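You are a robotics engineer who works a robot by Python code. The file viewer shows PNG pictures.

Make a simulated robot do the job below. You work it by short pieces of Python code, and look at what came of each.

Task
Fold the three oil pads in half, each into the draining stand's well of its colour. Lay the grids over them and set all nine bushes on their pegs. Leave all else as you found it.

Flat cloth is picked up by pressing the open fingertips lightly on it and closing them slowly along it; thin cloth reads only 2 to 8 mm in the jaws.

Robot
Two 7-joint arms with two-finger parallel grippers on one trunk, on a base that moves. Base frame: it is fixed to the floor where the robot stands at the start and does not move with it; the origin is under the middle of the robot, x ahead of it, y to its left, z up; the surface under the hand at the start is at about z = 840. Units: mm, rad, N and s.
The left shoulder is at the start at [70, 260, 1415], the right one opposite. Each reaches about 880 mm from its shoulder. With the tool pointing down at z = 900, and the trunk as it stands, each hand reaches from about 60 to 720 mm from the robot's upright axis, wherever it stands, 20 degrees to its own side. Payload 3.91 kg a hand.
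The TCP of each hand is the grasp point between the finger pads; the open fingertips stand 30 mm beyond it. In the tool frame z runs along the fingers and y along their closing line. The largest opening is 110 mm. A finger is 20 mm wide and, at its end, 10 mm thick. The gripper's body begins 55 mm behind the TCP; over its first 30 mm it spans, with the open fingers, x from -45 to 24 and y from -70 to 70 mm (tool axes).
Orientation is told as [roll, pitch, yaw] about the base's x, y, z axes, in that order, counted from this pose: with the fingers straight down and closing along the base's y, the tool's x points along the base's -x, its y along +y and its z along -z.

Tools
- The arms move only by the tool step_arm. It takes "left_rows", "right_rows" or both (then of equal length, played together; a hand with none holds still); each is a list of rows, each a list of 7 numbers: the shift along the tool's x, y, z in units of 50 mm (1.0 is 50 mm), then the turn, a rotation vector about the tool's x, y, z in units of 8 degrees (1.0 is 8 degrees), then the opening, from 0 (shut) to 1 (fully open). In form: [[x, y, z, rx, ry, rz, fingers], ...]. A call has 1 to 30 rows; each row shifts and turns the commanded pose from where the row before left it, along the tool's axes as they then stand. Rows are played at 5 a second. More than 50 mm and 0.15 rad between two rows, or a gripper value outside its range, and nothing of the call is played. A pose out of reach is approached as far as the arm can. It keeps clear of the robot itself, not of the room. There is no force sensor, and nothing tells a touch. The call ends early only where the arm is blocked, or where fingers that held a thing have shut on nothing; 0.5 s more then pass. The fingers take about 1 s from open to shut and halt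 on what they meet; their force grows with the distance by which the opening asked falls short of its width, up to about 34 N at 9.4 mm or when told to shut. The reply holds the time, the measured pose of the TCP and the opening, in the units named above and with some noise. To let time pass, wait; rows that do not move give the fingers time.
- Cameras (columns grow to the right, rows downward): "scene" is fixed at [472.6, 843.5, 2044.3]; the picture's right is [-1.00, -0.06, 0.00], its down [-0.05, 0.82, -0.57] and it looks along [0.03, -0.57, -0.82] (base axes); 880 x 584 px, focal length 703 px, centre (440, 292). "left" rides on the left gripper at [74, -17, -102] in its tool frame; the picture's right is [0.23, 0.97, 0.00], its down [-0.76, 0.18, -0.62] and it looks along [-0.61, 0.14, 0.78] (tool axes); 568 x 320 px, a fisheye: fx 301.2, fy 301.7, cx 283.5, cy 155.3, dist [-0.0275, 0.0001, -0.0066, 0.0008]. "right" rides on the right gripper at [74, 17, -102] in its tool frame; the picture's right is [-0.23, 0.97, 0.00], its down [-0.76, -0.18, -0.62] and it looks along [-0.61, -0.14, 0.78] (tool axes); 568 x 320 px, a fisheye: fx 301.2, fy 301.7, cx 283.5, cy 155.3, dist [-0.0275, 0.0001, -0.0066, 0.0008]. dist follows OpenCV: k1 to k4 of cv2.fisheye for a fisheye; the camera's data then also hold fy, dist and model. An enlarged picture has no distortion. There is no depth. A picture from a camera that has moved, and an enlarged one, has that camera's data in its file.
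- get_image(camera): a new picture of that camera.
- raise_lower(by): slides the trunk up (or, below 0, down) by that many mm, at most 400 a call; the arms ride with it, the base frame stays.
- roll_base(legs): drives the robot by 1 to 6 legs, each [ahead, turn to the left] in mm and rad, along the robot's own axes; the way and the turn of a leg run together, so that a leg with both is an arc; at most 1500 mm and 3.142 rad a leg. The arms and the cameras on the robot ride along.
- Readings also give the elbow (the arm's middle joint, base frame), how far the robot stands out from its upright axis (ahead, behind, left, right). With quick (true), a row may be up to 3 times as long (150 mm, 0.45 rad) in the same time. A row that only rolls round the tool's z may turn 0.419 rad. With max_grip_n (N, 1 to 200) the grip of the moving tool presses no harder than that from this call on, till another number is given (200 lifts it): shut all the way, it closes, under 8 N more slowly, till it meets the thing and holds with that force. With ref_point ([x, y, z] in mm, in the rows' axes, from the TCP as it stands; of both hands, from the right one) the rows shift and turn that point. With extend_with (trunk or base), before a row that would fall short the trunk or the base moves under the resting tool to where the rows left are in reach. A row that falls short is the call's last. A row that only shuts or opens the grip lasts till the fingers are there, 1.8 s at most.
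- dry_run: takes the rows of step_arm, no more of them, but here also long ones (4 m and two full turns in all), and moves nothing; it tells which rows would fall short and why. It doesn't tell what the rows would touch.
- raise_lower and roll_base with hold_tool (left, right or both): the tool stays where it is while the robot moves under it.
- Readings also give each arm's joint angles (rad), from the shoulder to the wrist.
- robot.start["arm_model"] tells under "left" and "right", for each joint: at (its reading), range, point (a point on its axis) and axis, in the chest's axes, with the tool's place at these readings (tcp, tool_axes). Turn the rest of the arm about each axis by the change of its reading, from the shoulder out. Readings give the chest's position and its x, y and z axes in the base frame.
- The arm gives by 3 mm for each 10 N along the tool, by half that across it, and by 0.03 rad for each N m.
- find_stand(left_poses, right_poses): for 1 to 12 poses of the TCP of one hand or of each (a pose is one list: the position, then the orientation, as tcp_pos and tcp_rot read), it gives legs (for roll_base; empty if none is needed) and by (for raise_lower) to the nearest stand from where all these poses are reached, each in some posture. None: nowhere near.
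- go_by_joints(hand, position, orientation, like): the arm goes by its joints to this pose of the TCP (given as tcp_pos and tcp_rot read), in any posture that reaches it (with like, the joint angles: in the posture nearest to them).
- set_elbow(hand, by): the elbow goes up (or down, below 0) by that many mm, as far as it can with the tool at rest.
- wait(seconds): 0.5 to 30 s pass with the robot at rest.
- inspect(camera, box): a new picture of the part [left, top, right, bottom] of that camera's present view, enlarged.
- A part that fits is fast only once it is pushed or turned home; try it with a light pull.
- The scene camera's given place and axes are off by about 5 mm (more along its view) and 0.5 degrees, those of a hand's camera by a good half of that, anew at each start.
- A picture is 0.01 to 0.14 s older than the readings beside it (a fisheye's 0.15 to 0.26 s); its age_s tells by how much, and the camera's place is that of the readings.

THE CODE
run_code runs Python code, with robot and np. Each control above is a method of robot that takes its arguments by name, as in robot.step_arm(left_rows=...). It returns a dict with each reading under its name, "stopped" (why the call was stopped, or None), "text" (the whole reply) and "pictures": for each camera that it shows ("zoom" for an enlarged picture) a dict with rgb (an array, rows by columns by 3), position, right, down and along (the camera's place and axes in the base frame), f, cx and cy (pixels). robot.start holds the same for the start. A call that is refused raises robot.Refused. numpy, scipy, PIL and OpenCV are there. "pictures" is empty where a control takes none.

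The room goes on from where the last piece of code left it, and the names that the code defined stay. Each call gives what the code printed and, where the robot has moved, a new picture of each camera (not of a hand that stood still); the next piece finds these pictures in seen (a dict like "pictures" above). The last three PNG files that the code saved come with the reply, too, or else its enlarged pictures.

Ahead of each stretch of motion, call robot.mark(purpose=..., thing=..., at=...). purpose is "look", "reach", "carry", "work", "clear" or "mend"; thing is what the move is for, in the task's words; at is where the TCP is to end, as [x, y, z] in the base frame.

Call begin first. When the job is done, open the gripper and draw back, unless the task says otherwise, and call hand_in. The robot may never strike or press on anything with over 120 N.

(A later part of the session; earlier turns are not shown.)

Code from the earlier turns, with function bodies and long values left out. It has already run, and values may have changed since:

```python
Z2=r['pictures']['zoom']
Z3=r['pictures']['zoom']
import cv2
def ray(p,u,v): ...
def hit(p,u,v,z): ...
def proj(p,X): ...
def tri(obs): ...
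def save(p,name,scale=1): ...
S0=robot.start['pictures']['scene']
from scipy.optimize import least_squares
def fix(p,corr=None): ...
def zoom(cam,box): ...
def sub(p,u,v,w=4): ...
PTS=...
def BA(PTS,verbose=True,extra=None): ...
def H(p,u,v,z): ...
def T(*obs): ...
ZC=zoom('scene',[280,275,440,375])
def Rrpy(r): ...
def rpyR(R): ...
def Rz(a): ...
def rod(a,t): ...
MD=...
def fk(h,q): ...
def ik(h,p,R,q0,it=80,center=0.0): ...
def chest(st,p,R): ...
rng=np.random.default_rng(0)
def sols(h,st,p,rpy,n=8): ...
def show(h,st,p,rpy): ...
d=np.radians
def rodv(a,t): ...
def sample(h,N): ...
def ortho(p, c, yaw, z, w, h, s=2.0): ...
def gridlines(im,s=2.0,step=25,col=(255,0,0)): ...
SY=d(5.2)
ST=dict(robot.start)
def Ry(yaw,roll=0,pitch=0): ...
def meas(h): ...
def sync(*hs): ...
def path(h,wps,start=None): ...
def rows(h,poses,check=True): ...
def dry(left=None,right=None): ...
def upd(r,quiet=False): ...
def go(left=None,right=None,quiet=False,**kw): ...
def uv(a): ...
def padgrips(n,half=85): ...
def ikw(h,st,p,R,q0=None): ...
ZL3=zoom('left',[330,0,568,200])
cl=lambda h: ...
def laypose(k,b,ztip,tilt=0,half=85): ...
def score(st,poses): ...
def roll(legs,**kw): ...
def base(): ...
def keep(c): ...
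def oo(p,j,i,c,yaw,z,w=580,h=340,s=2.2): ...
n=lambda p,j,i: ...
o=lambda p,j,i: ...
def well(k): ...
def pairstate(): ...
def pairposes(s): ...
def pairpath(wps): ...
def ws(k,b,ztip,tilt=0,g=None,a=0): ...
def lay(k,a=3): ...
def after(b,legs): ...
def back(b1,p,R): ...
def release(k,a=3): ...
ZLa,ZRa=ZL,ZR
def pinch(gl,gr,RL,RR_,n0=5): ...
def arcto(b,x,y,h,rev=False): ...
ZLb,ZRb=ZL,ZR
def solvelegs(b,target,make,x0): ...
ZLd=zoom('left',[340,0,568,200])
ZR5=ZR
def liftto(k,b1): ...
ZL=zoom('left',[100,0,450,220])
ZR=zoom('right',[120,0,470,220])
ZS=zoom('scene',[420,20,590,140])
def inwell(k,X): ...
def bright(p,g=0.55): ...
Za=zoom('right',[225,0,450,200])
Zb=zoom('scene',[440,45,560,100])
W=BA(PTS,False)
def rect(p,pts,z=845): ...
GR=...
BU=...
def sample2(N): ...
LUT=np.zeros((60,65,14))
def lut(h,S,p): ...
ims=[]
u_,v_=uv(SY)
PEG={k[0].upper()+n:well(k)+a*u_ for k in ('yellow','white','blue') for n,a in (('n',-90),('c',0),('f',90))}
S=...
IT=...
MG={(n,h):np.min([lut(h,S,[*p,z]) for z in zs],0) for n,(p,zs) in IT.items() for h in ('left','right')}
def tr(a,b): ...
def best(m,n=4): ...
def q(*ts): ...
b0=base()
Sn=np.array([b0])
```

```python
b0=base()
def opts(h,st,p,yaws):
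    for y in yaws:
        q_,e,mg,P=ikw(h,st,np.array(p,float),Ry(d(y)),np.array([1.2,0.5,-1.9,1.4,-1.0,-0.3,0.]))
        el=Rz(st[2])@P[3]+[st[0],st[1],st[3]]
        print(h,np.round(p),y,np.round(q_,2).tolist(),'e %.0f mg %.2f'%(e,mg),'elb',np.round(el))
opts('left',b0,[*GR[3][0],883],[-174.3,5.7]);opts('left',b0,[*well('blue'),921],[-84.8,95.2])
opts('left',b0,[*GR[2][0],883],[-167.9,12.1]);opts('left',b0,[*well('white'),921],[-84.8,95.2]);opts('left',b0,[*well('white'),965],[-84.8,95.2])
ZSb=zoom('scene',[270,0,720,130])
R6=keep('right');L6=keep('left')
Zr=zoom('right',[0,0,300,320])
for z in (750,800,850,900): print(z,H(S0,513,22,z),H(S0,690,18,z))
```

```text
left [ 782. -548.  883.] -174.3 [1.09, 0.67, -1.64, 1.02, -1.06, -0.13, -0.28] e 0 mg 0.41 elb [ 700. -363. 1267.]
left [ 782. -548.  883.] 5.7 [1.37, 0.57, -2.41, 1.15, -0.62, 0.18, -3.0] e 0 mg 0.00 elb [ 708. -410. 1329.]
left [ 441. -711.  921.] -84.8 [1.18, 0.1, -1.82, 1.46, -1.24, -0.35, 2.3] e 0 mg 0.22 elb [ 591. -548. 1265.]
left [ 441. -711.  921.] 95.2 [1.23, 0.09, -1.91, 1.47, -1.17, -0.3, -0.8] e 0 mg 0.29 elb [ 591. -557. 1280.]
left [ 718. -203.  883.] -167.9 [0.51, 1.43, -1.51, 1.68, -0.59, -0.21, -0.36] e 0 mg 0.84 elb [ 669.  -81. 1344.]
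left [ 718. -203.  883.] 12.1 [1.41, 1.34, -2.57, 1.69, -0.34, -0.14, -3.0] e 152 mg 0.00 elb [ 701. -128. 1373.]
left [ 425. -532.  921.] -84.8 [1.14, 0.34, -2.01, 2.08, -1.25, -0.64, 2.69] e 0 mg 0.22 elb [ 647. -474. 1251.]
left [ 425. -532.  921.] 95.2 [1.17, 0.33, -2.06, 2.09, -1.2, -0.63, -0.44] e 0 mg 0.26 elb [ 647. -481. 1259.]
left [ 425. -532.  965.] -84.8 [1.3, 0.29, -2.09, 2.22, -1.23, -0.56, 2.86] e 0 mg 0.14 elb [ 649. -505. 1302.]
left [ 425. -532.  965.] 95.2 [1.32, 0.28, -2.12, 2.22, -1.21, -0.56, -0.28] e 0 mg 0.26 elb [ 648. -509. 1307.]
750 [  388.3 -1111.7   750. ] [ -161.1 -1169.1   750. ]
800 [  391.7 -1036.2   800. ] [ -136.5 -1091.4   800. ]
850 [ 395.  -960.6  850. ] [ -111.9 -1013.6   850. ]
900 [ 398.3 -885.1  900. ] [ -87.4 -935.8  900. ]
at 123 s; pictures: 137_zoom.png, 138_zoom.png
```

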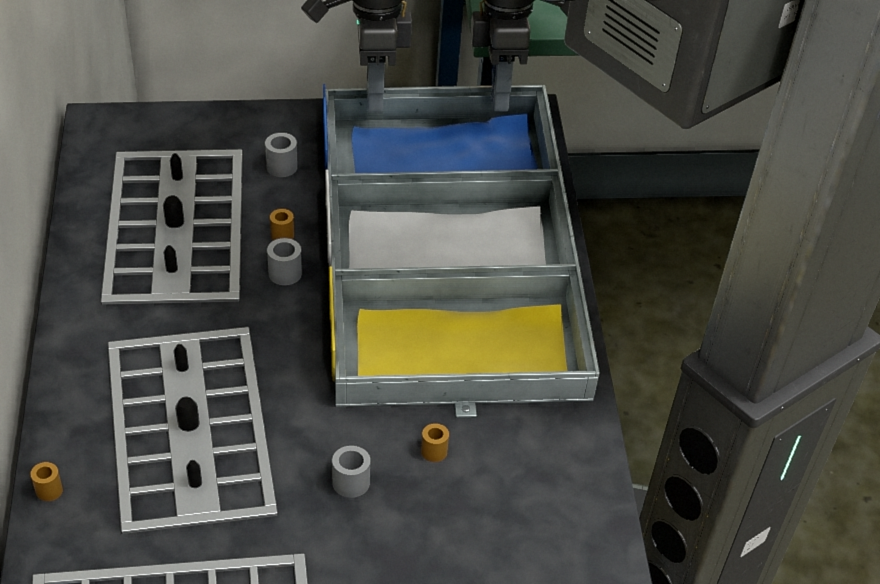

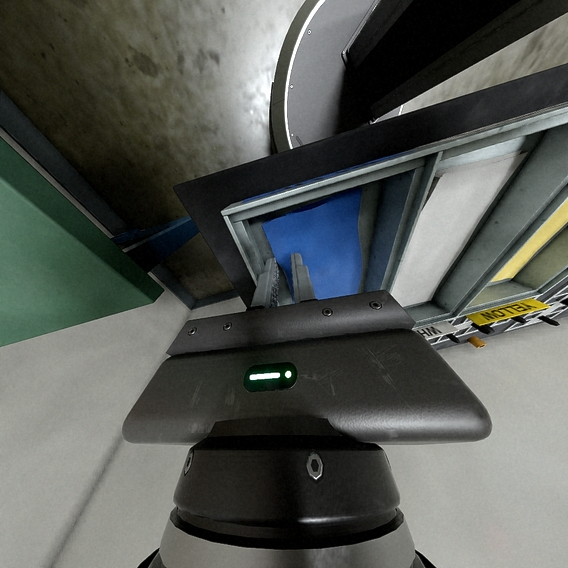

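```python
print('bench',T((S0,512,9),(Zr,154,302)))
def rel(p,b=None):
    b=b or base();return Rz(b[2])@np.array([p[0],p[1],0.])+[b[0],b[1],p[2]]
c3,a3=GR[3];Rg=Ry(a3+np.pi/2)
pl=path('left',[([550,-745,965],Ry(SY-np.pi),30,3),([*(c3+[-25,-20]),962],Rg,55,8),([*c3,945],Rg,55,3)])
park=rel([410,-290,1010])
pr=path('right',[([350,-785,970],Ry(SY),30,3),(park,Ry(SY-d(10)),55,11)])
dry(pl,pr)
robot.mark(purpose='reach',thing='grid',at=[*map(float,c3),883])
r=go(pl,pr)
L7=keep('left');ZL=zoom('left',[80,0,490,220]);ZL2_=zoom('left',[200,20,400,220])
save(gridlines(ortho(ZL,c3,a3-np.pi/2,845,340,240,3),3,17),'o.png');save(ZL2_,'z.png')
```

```text
bench (array([ 397.4, -959.4,  878. ]), [array([0.9, 4.4]), array([-7.6,  7.9])])
every row is in reach
left [ 780.4 -548.5  946.1] rot [   0.      0.11 -174.29] grip 54.5 err [-1.15 -0.    1.1 ] q [ 1.43  0.71 -2.15  1.3  -0.89  0.06  0.04] elb [725.0, -370.0, 1357.0]
right [ 157.7 -903.9 1010. ] rot [ 0.   -0.11 -4.98] grip 55.5 err [-0.9  -0.58  0.  ] q [ 1.56  0.72 -2.15  2.06 -1.04 -0.27  2.06] elb [-18.0, -1003.0, 1396.0]
t 126.1 base [111.7, -405.7, -0.87] chest [115.0, -403.4, 1415.5]
at 126 s; pictures: scene, right, left, o.png, z.png
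```

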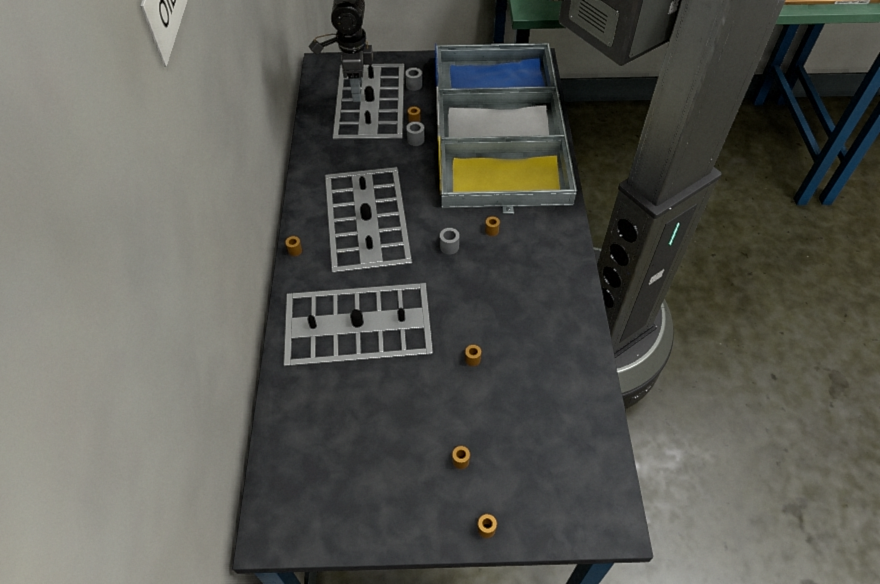

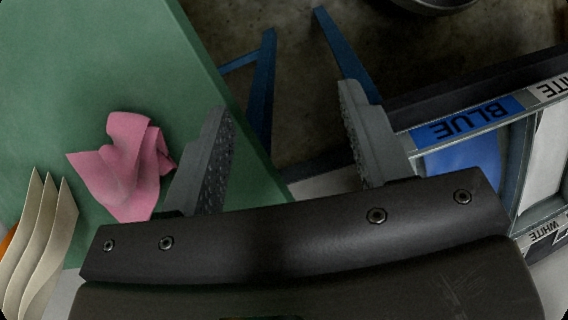

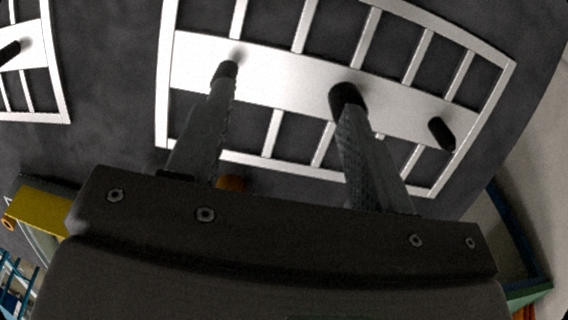

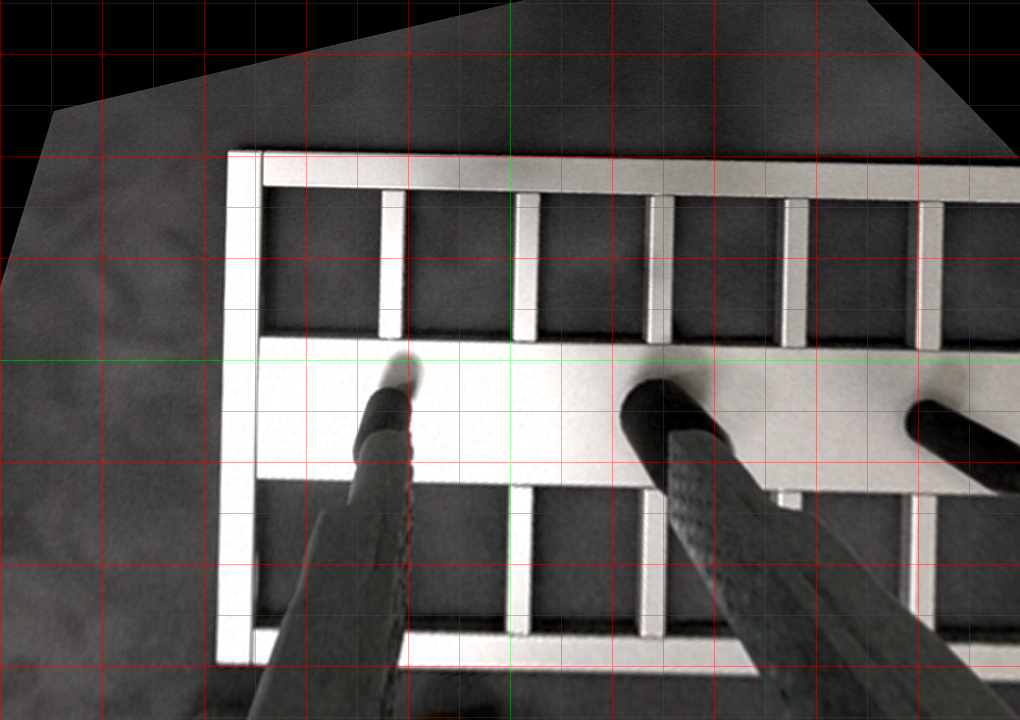

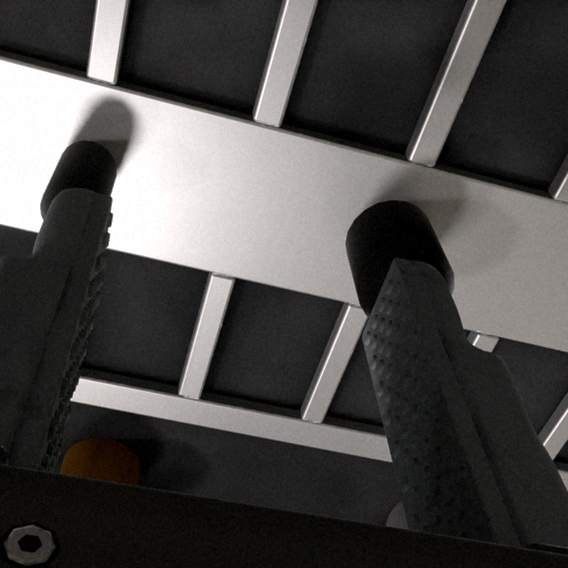

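```python
from scipy.ndimage import map_coordinates, gaussian_filter
def projv(q,X):
    X=X-q['position'];x,y,zz=X@q['right'],X@q['down'],X@q['along']
    if q.get('model')=='fisheye':
        r=np.hypot(x,y);th=np.arctan2(r,zz);k=q['dist'];t=th*(1+k[0]*th**2+k[1]*th**4+k[2]*th**6+k[3]*th**8)/np.maximum(r,1e-9)
        return np.stack([q['cx']+q['f']*x*t,q['cy']+q['fy']*y*t],-1)
    zz=np.where(zz>1,zz,1e-3);return np.stack([q['cx']+q['f']*x/zz,q['cy']+q['f']*y/zz],-1)
def gridedges():
    E=[]
    for s in (1,-1):
        for a in np.arange(-140,141,5.): E.append((a,85*s,0,s))
        for b in np.arange(-80,81,5.): E.append((145*s,b,s,0))
        for a in np.arange(-128,129,4.):
            if abs((a+22.5)%45-22.5)>8: E.append((a,73*s,0,-s));E.append((a,24*s,0,s))
        for b in list(np.arange(29,69,4.))+list(-np.arange(29,69,4.)): E.append((133*s,b,-s,0))
    return np.array(E)
GE=gridedges()
def fitgrid(p,c,a,z=846,rngs=(8,4,2.5),show=None,thr=6,E=None,quiet=False):
    E=GE if E is None else E
    q_=fix(p);g=gaussian_filter(p['rgb'].astype(float).mean(2),0.6);hh,ww=g.shape;x=np.array([c[0],c[1],a],float)
    for rg in rngs:
        u,v=uv(x[2]);P=x[:2]+np.outer(E[:,0],u)+np.outer(E[:,1],v);N=np.outer(E[:,2],u)+np.outer(E[:,3],v)
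        away=((P-q_['position'][:2])*N).sum(1)>-8
        t=np.arange(-rg,rg+.01,.125);X=P[:,None]+t[None,:,None]*N[:,None];U=projv(q_,np.concatenate([X,np.full(X.shape[:2]+(1,),float(z))],-1))
        ins=((U[...,0]>2)&(U[...,0]<ww-3)&(U[...,1]>2)&(U[...,1]<hh-3)).all(1)
        I=map_coordinates(g,[U[...,1],U[...,0]],order=1);D=-(I[:,8:]-I[:,:-8]);k=D.argmax(1);st=D.max(1);off=t[4:-4][k]
        ok=away&ins&(st>thr)&(k>0)&(k<D.shape[1]-1)
        Q=(P+off[:,None]*N)[ok];Eo=E[ok]
        def f(x):
            u,v=uv(x[2]);l=np.c_[(Q-x[:2])@u,(Q-x[:2])@v];return ((l-Eo[:,:2])*Eo[:,2:]).sum(1)
        s=least_squares(f,x,loss='cauchy',f_scale=rg/6);x=s.x
    r=f(x);inl=np.abs(r)<0.8
    if not quiet: print('grid',np.round(x[:2],1).tolist(),'yaw %.2f'%np.degrees(x[2]),'inl',inl.sum(),'/',len(r),'ends',(inl&(Eo[:,2]!=0)).sum(),'rms %.2f'%r[inl].std())
    if show:
        im=p['rgb'].copy();u,v=uv(x[2]);P=x[:2]+np.outer(E[:,0],u)+np.outer(E[:,1],v)
        for U in projv(q_,np.c_[P,np.full(len(P),z)]): 
            if abs(U).max()<3000: cv2.circle(im,tuple(np.round(U).astype(int).tolist()),1,(255,0,0),-1)
        save(im,show,1.4)
    return x[:2],x[2]
ZS=zoom('scene',[310,45,440,150]);ZL=zoom('left',[130,0,540,220])
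u3,v3=uv(a3);c0=c3-48*u3+18*v3
for z in (844,845,846,847): fitgrid(ZL,c0,a3-d(1),z)
cN,aN=fitgrid(ZL,c0,a3-d(1),846,show='f1.png');fitgrid(L7,c0,a3-d(1));fitgrid(ZS,c0,a3-d(1),show='f2.png')
```

```text
grid [768.6, -600.6] yaw 94.44 inl 149 / 216 ends 33 rms 0.25
grid [768.5, -599.3] yaw 94.43 inl 205 / 233 ends 66 rms 0.29
grid [768.6, -599.0] yaw 94.41 inl 231 / 233 ends 66 rms 0.29
grid [768.9, -599.6] yaw 94.36 inl 198 / 213 ends 33 rms 0.24
grid [768.6, -599.0] yaw 94.41 inl 231 / 233 ends 66 rms 0.29
numpy/_core/_methods.py:222: RuntimeWarning: Degrees of freedom <= 0 for slice
  ret = _var(a, axis=axis, dtype=dtype, out=out, ddof=ddof,
numpy/_core/_methods.py:180: RuntimeWarning: invalid value encountered in divide
  arrmean = um.true_divide(arrmean, div, out=arrmean,
numpy/_core/_methods.py:214: RuntimeWarning: invalid value encountered in scalar divide
  ret = ret.dtype.type(ret / rcount)
grid [768.4, -598.0] yaw 94.66 inl 0 / 0 ends 0 rms nan
grid [761.5, -604.2] yaw 95.04 inl 146 / 177 ends 31 rms 0.48
at 126 s; pictures: f1.png, f2.png
```

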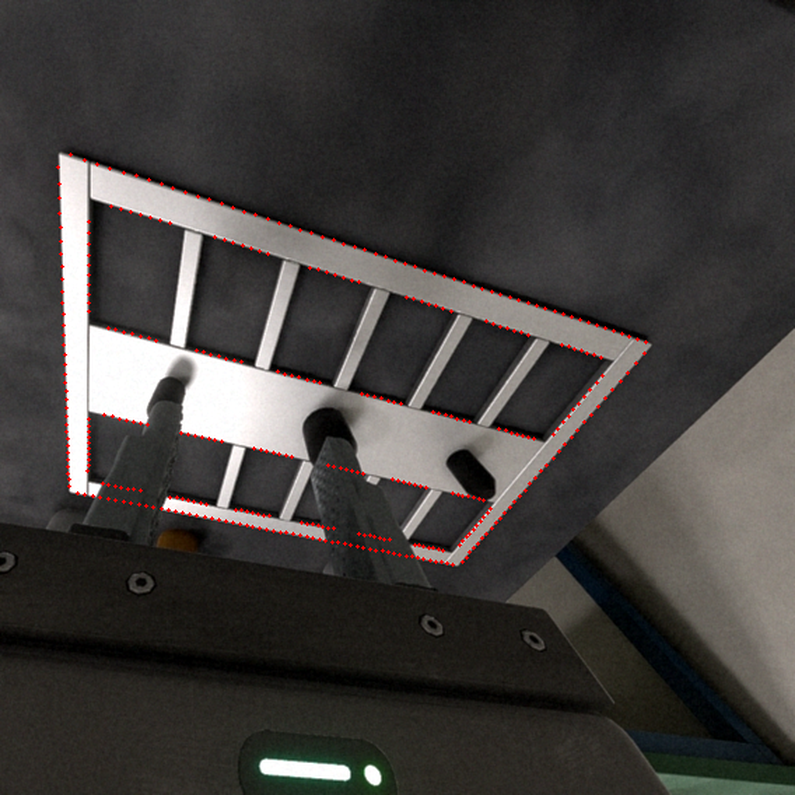

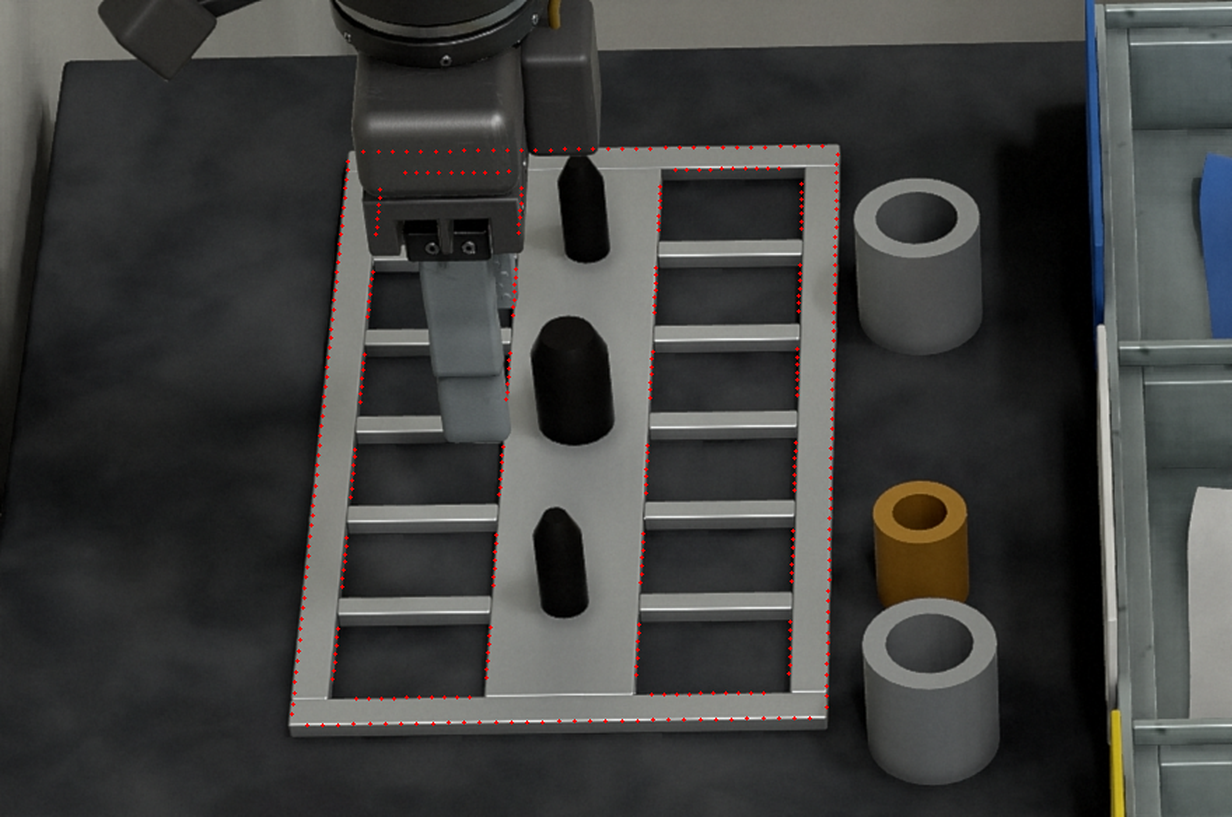

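```python
def drawfingers(p,h,name,scale=1.5,crop=None):
    P,R=meas(h);w=ST[h+'_grip_width']/2;im=cv2.resize(bright(p,0.7),None,fx=scale,fy=scale,interpolation=cv2.INTER_CUBIC);q_=fix(p)
    for s in (1,-1):
        c=[(10,s*w,30),(10,s*(w+10),30),(-10,s*(w+10),30),(-10,s*w,30)];top=[(x,y,5) for x,y,z in c]
        pt=lambda x:tuple(np.round((proj(q_,P+R@np.array(x,float))+0.5)*scale-0.5).astype(int).tolist())
        for i in range(4): cv2.line(im,pt(c[i]),pt(c[(i+1)%4]),(255,0,0),1);cv2.line(im,pt(c[i]),pt(top[i]),(0,255,0),1)
    save(im,name)
Zf=zoom('scene',[325,70,395,120]);drawfingers(Zf,'left','a.png',1.2)
Zg=zoom('left',[190,30,390,200]);drawfingers(Zg,'left','b.png',1.6)
print(meas('left')[0],Zg['position'])
```

```text
[ 780.4 -548.5  946.1] [ 852.2 -523.2 1048.8]
at 126 s; pictures: a.png, b.png
```

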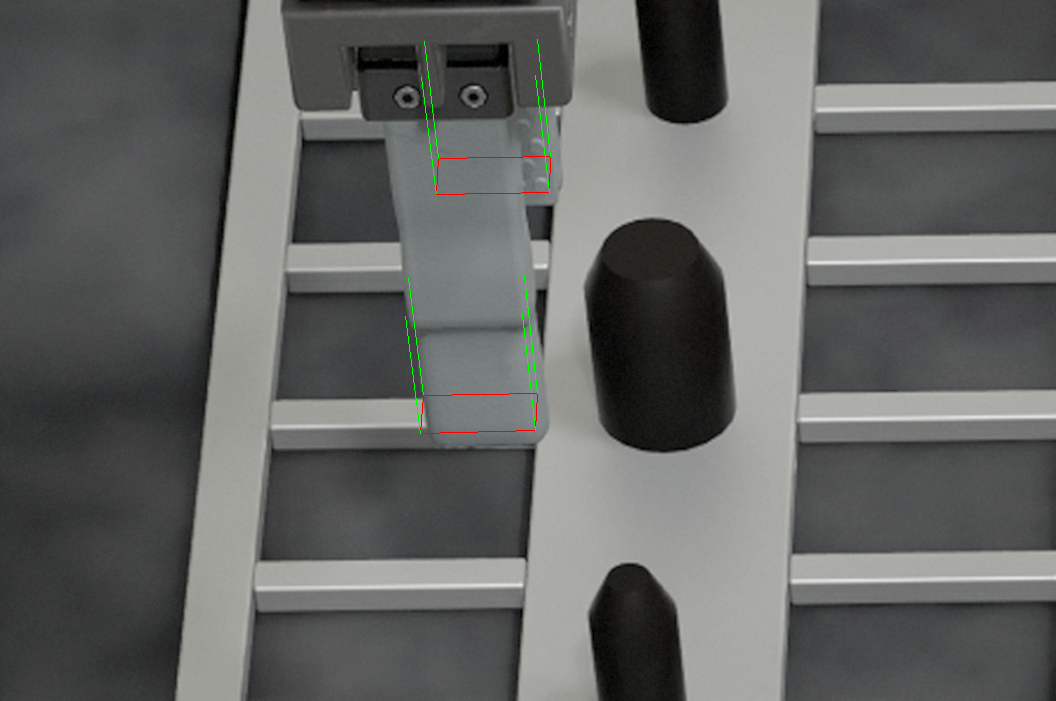

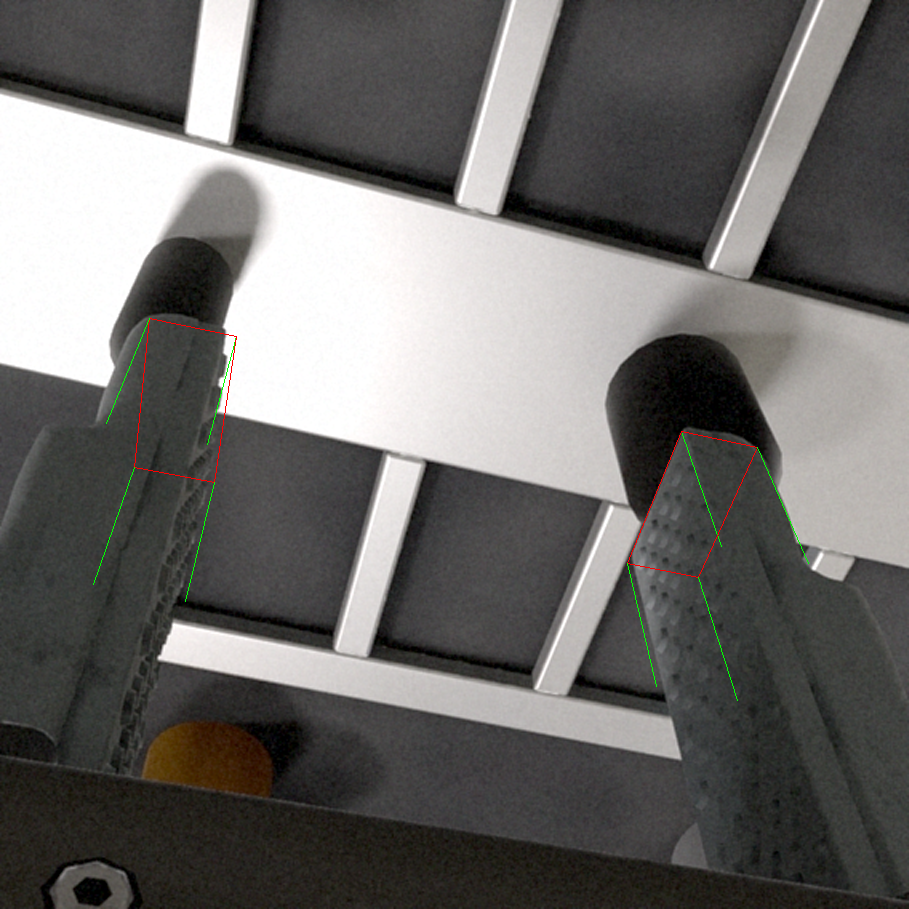

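```python
print('oF',H(ZLd,79,180,871),BU['oF'],'gC',H(ZLd,252,354,879),BU['gC'])
print('g3 corner',H(ZLd,318,293,846),H(Z2,497,65,846))
fitgrid(Z2,*GR[3]);fitgrid(ZLd,*GR[3]);fitgrid(Z2,*GR[2]);fitgrid(L7,*GR[2]);fitgrid(ZC,*GR[1]);fitgrid(ZR5,*GR[1]);fitgrid(ZL3,*GR[1])
Zh=zoom('left',[0,0,300,250]);fitgrid(Zh,*GR[2],show='f1.png')
ZS2=zoom('scene',[310,45,440,150]);fitgrid(ZS2,c0,a3-d(1));ZLx=zoom('left',[130,0,540,220]);fitgrid(ZLx,c0,a3-d(1))
for nm,(s_,l_) in {'++':((291/1.4,723/1.4),(60/1.4,154/1.4)),'-+':((827/1.4,716/1.4),(69/1.4,492/1.4)),'--':((840/1.4,145/1.4),(458/1.4,565/1.4)),'+-':((349/1.4,152/1.4),(650/1.4,344/1.4))}.items():
    print(nm,H(ZS,*s_,846),H(ZL,*l_,846),T((ZS,*s_),(ZL,*l_)))
```

```text
oF [ 643.2 -539.8  871. ] [ 639.8 -538.9] gC [ 656.6 -677.8  879. ] [ 653.3 -676.9]
g3 corner [ 712.3 -698.8  846. ] [ 710.5 -699.2  846. ]
grid [781.7, -548.1] yaw 95.48 inl 150 / 194 ends 34 rms 0.43
grid [782.2, -552.2] yaw 95.43 inl 44 / 44 ends 20 rms 0.07
grid [718.0, -202.9] yaw 102.29 inl 228 / 251 ends 44 rms 0.38
grid [718.0, -203.4] yaw 102.11 inl 0 / 0 ends 0 rms nan
grid [698.3, 82.3] yaw 9.37 inl 189 / 205 ends 66 rms 0.42
grid [699.9, 82.3] yaw 9.42 inl 185 / 206 ends 52 rms 0.27
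grid [698.1, 80.9] yaw 9.34 inl 123 / 140 ends 41 rms 0.35
grid [722.7, -207.4] yaw 102.15 inl 112 / 113 ends 20 rms 0.31
grid [761.3, -604.3] yaw 94.87 inl 135 / 177 ends 26 rms 0.47
grid [768.6, -598.9] yaw 94.42 inl 231 / 233 ends 66 rms 0.28
++ [ 833.4 -453.3  846. ] [ 841.5 -448.9  846. ] (array([ 837.2, -450.6,  847.7]), [array([-10. ,   0.9]), array([ 1.8, 10.8])])
-+ [ 663.7 -468.   846. ] [ 672.1 -461.3  846. ] (array([ 666.7, -463.2,  845.9]), [array([-7.8,  7.3]), array([1.8, 4.9])])
-- [ 688.5 -756.4  846. ] [ 695.3 -749.9  846. ] (array([ 689.4, -759.4,  840.7]), [array([-0.8,  5.1]), array([1.6, 1.7])])
+- [ 858.9 -741.1  846. ] [ 863.9 -735.8  846. ] (array([ 862.8, -748.3,  837.6]), [array([-3.6,  5. ]), array([1.4, 3.7])])
at 126 s; pictures: f1.png
```

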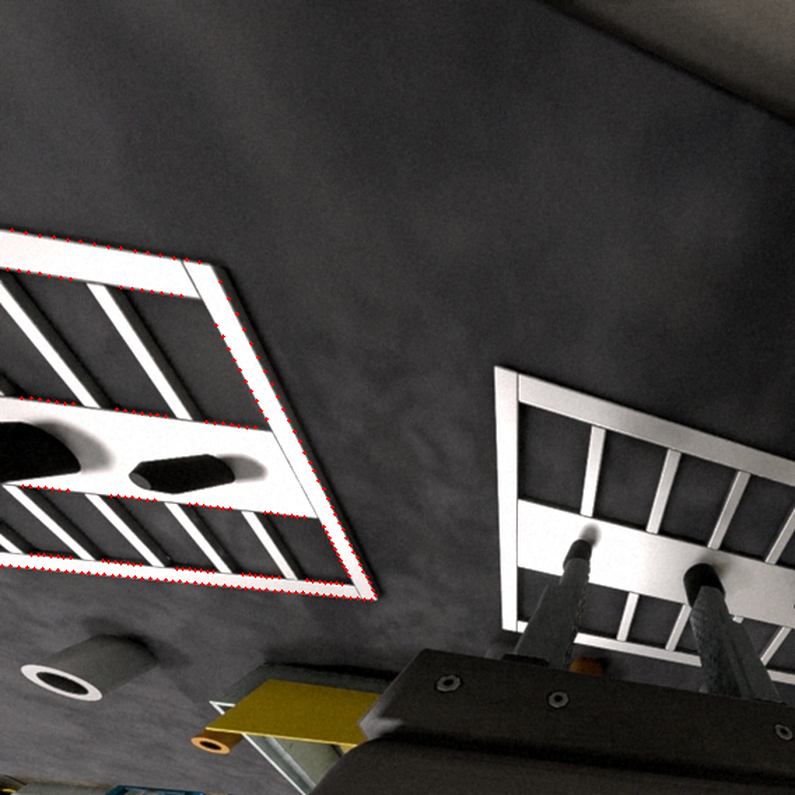

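```python
print('gC',H(ZS,917/1.4,216/1.4,879),BU['gC'],'oF',H(ZS,920/1.4,512/1.4,871),BU['oF'],'gB',H(ZS,930/1.4,643/1.4,879),BU['gB'])
print({k:v for k,v in ZS.items() if k!='rgb'})
Sn_=robot.get_image(camera='scene')['pictures']['scene'];Sn_['cam']='scene'
save(np.hstack([cv2.resize(p['rgb'][30:290,270:600],None,fx=2,fy=2,interpolation=cv2.INTER_CUBIC) for p in (S0,Sn_)]),'a.png')
g0=cv2.cvtColor(S0['rgb'],cv2.COLOR_RGB2GRAY).astype(np.float32);g1=cv2.cvtColor(Sn_['rgb'],cv2.COLOR_RGB2GRAY).astype(np.float32)
for (y0,y1,x0,x1) in [(160,280,315,420),(275,370,275,440),(0,70,130,200),(165,215,480,590),(500,580,225,520),(60,150,404,436)]:
    print((y0,y1,x0,x1),np.round(cv2.phaseCorrelate(g0[y0:y1,x0:x1].copy(),g1[y0:y1,x0:x1].copy())[0],2).tolist())
Zi=zoom('left',[150,100,330,260]);save(bright(Zi),'b.png')
save(np.hstack([gridlines(ortho(p,cN,a3-np.pi/2,846,340,300,2),2,17) for p in (ZLx,ZS2)]),'o.png')
```

```text
gC [ 653.1 -676.3  879. ] [ 653.3 -676.9] oF [ 639.6 -537.5  871. ] [ 639.8 -538.9] gB [ 629.7 -467.1  879. ] [ 630.1 -468.3]
{'position': array([ 472.6,  843.5, 2044.3]), 'right': array([-1. , -0.1,  0. ]), 'down': array([-0.1,  0.8, -0.6]), 'along': array([ 0. , -0.6, -0.8]), 'f': 3908.4, 'cx': 801.5, 'cy': 1373.8, 'age_s': 0.088, 'cam': 'scene'}
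(160, 280, 315, 420) [-0.01, 0.05]
(275, 370, 275, 440) [-0.01, 0.04]
(0, 70, 130, 200) [0.04, 0.06]
(165, 215, 480, 590) [0.1, 0.05]
(500, 580, 225, 520) [-0.05, -0.11]
(60, 150, 404, 436) [-0.07, 0.0]
at 126 s; pictures: a.png, b.png, o.png
```

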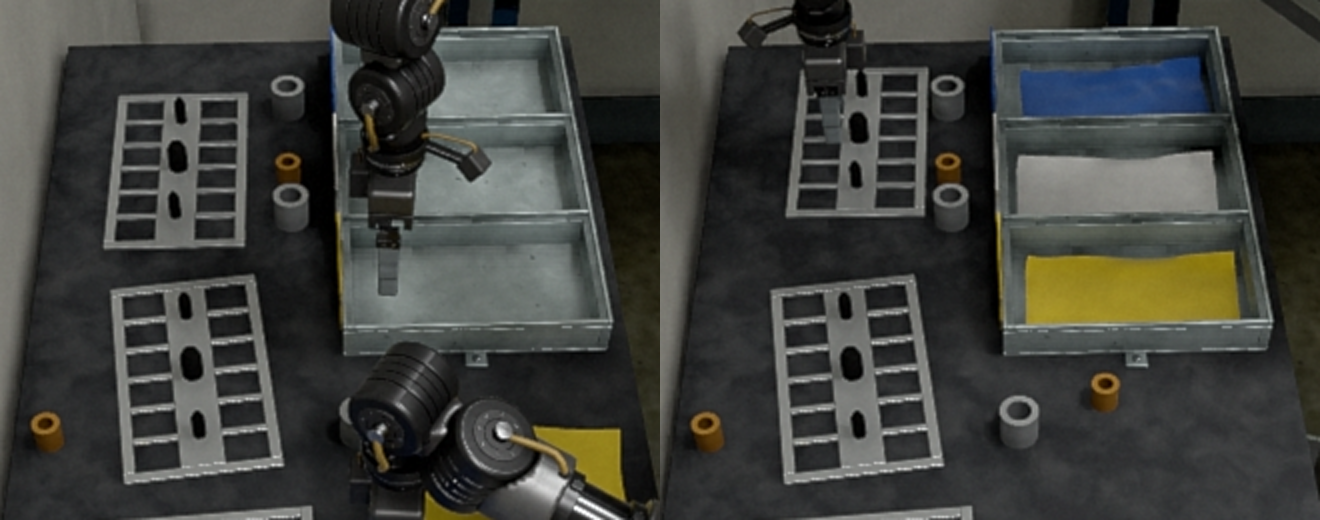

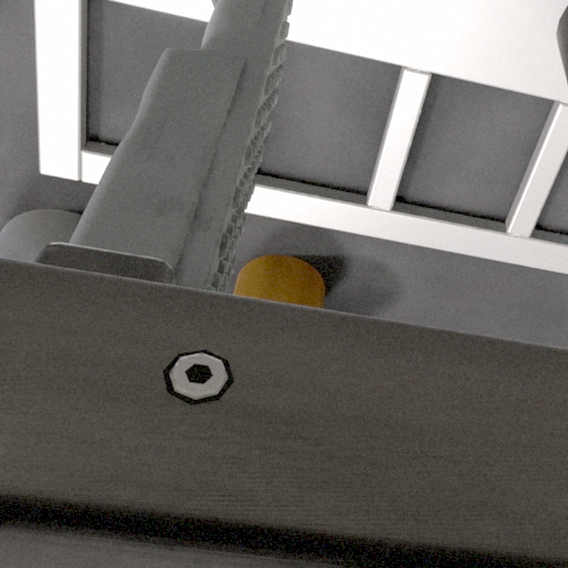

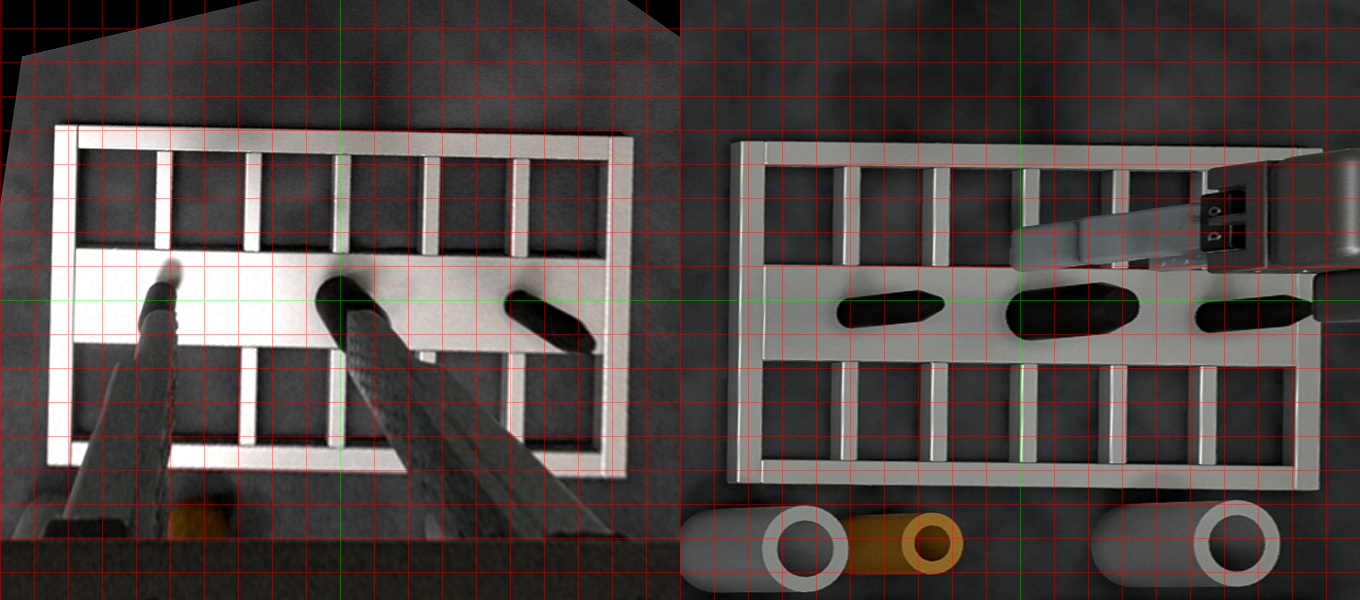

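```python
r=upd(robot.wait(seconds=0.5))
ZS2=zoom('scene',[310,45,440,150]);fitgrid(ZS2,c0,a3-d(1));ZLx=zoom('left',[130,0,540,220]);cN,aN=fitgrid(ZLx,c0,a3-d(1),show='f1.png');print(ZLx['age_s'],ZLx['position'])
Zh=zoom('left',[0,0,300,250]);fitgrid(Zh,*GR[2])
```

```text
left [ 780.5 -548.6  945.9] rot [   0.      0.11 -174.29] grip 54.5 err [-1.05 -0.1   0.9 ] q [ 1.43  0.71 -2.15  1.3  -0.89  0.06  0.04] elb [725.0, -370.0, 1357.0]
right [ 157.7 -903.8 1010. ] rot [ 0.   -0.11 -4.93] grip 55.5 err [-0.9  -0.48  0.  ] q [ 1.56  0.72 -2.15  2.06 -1.04 -0.27  2.06] elb [-18.0, -1003.0, 1396.0]
t 126.6 base [111.7, -405.7, -0.87] chest [114.9, -403.3, 1415.5]
grid [761.3, -604.3] yaw 94.87 inl 139 / 177 ends 26 rms 0.47
grid [764.6, -597.6] yaw 94.85 inl 191 / 194 ends 33 rms 0.28
0.231 [ 852.3 -523.3 1048.7]
grid [722.4, -207.3] yaw 102.16 inl 113 / 113 ends 20 rms 0.32
at 127 s; pictures: scene, f1.png
```

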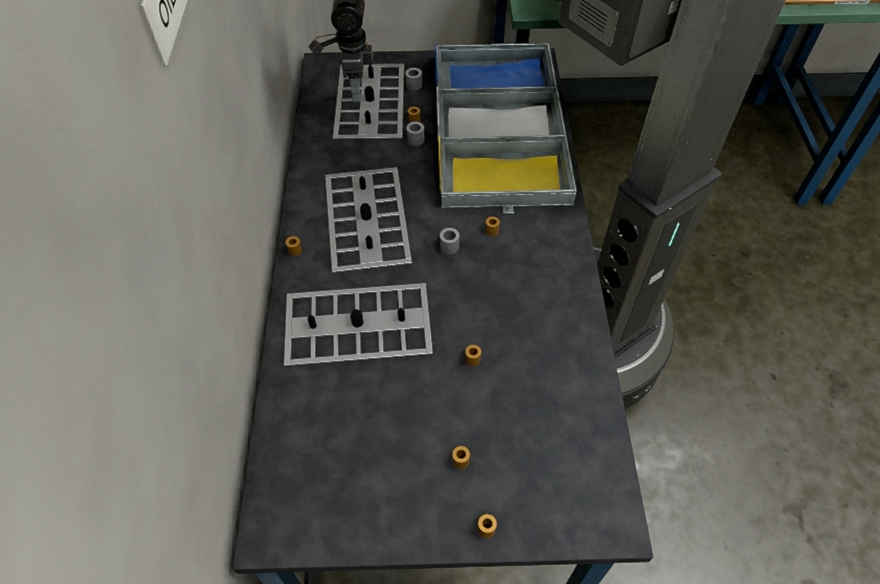

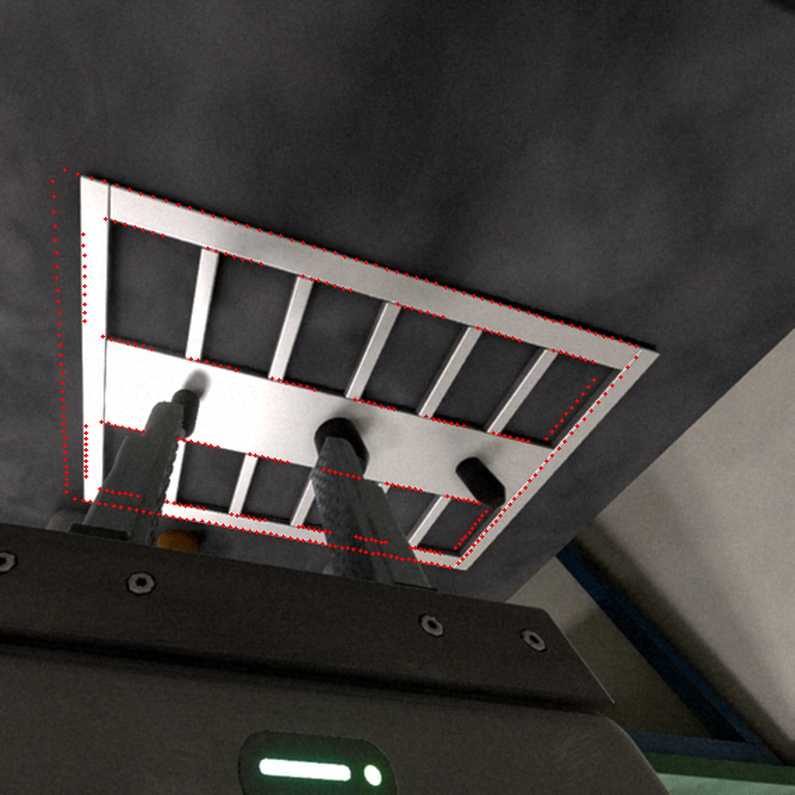

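```python
cN,aN=fitgrid(ZLx,[765,-608],d(94.9),show='f1.png')
for z in (845,847): fitgrid(ZLx,cN,aN,z)
Zg=zoom('left',[190,30,420,220]);fitgrid(Zg,cN,aN)
```

```text
grid [765.4, -608.2] yaw 94.85 inl 227 / 231 ends 65 rms 0.26
grid [765.1, -608.4] yaw 94.85 inl 147 / 175 ends 60 rms 0.40
grid [765.8, -608.6] yaw 94.81 inl 197 / 221 ends 33 rms 0.23
grid [792.6, -931.6] yaw 94.82 inl 0 / 0 ends 0 rms nan
at 127 s; pictures: f1.png
```

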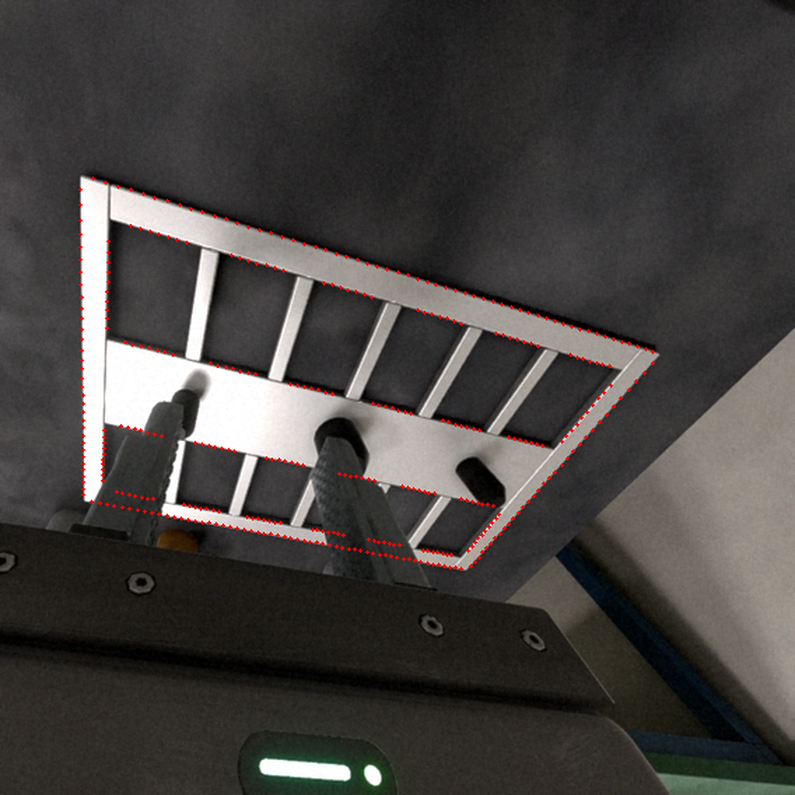

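```python
for z in (880,884,888): print(z,H(Zf,651/1.2,250/1.2,z))
cN=np.array([764.8,-608.1]);sync('left');Rg=Ry(aN+np.pi/2)
pl=path('left',[([*cN,928],Rg,55,5),([*cN,883],Rg,55,5)]);dry(pl)
robot.mark(purpose='reach',thing='grid',at=[*map(float,cN),883])
r=go(pl)
ZL=zoom('left',[100,0,500,220]);c,a=fitgrid(ZL,cN,aN,show='f1.png')
assert np.linalg.norm(c-meas('left')[0][:2])<4
r=go(path('left',[(None,None,0,1)]))
ZL=zoom('left',[60,0,520,220]);c,a=fitgrid(ZL,cN,aN,show='f1.png')
```

```text
880 [ 761.9 -606.8  880. ]
884 [ 760.9 -601.8  884. ]
888 [ 759.9 -596.8  888. ]
every row is in reach
left [ 764.6 -607.5  882.6] rot [  -0.11    0.   -175.33] grip 54.5 err [-0.2  0.6 -0.4] q [ 1.28  0.48 -2.14  0.96 -0.84  0.15  0.  ] elb [686.0, -441.0, 1299.0]
right [ 157.8 -903.9 1010. ] rot [ 0.   -0.11 -4.93] grip 55.5 err [-0.8  -0.58  0.  ] q [ 1.56  0.72 -2.15  2.06 -1.04 -0.27  2.06] elb [-18.0, -1003.0, 1396.0]
t 129.0 base [111.7, -405.7, -0.87] chest [115.0, -403.4, 1415.5]
grid [765.5, -605.1] yaw 94.70 inl 88 / 112 ends 23 rms 0.20
left [ 764.8 -608.4  882.7] rot [   0.      0.   -175.33] grip 25.5 err [ 0.  -0.3 -0.3] q [ 1.28  0.48 -2.14  0.96 -0.84  0.15  0.  ] elb [686.0, -442.0, 1299.0]
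right [ 157.7 -903.9 1010. ] rot [ 0.   -0.11 -4.98] grip 55.5 err [-0.9  -0.58  0.  ] q [ 1.56  0.72 -2.15  2.06 -1.04 -0.27  2.06] elb [-18.0, -1003.0, 1396.0]
t 130.0 base [111.7, -405.8, -0.87] chest [114.9, -403.4, 1415.5]
grid [765.5, -606.7] yaw 94.78 inl 137 / 151 ends 29 rms 0.23
at 130 s; pictures: scene, left, f1.png
```

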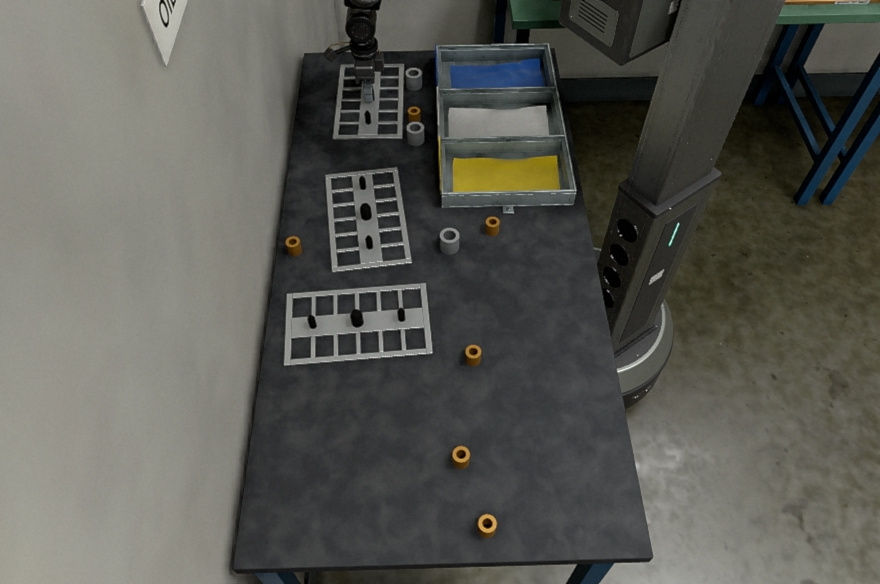

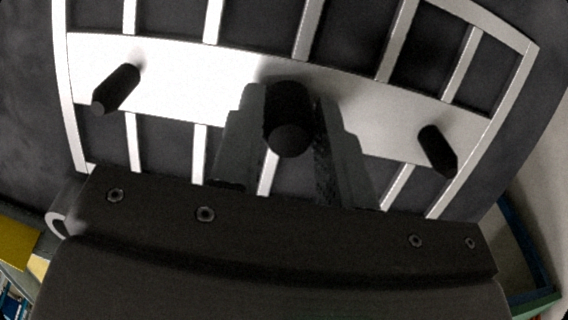

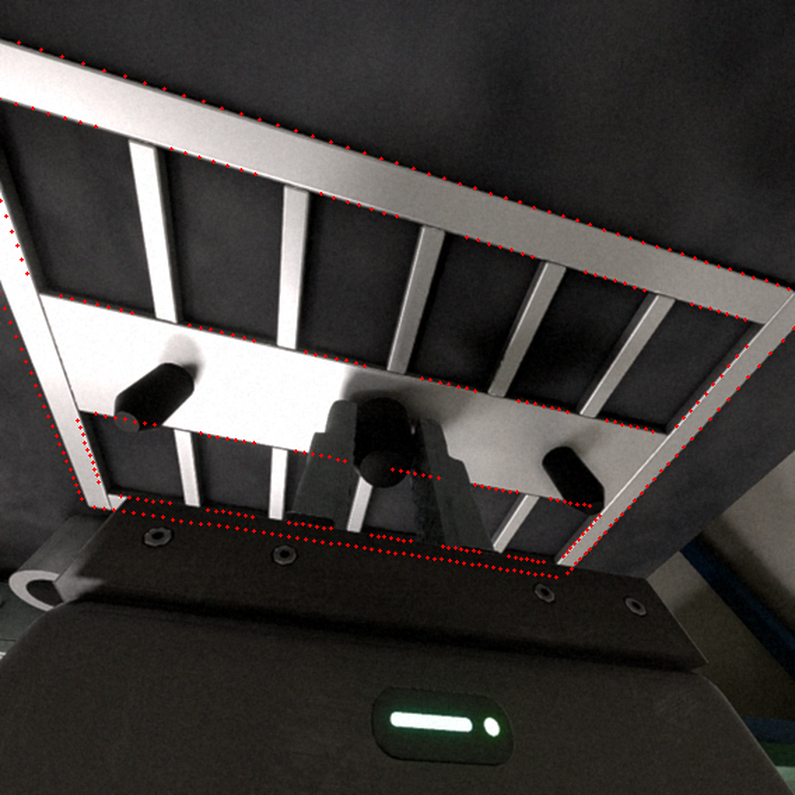

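```python
for z in (844.5,845,845.5): fitgrid(ZL,c,a,z)
A=[gridlines(ortho(p,cc,SY,886,120,70,6),6,10) for p,cc in ((ZLa,well('yellow')+140*u_+60*v_),(ZLb,well('yellow')+140*u_-90*v_),(ZRa,well('yellow')-140*u_+60*v_),(ZRb,well('yellow')-140*u_-90*v_))]
save(np.vstack([np.hstack(A[:2]),np.hstack(A[2:])]),'o.png')
A=[gridlines(ortho(p,cc,SY,886,120,70,6),6,10) for p,cc in ((ZLd,well('blue')+140*u_-60*v_),(ZLd,well('blue')+140*u_+90*v_),(Za,well('blue')-140*u_-60*v_),(Zr,well('blue')-140*u_-60*v_))]
save(np.vstack([np.hstack(A[:2]),np.hstack(A[2:])]),'o2.png')
```

```text
grid [765.5, -608.3] yaw 94.86 inl 150 / 165 ends 37 rms 0.31
grid [765.5, -607.9] yaw 94.84 inl 162 / 164 ends 49 rms 0.21
grid [765.6, -607.4] yaw 94.81 inl 142 / 163 ends 29 rms 0.19
at 130 s; pictures: o.png, o2.png
```

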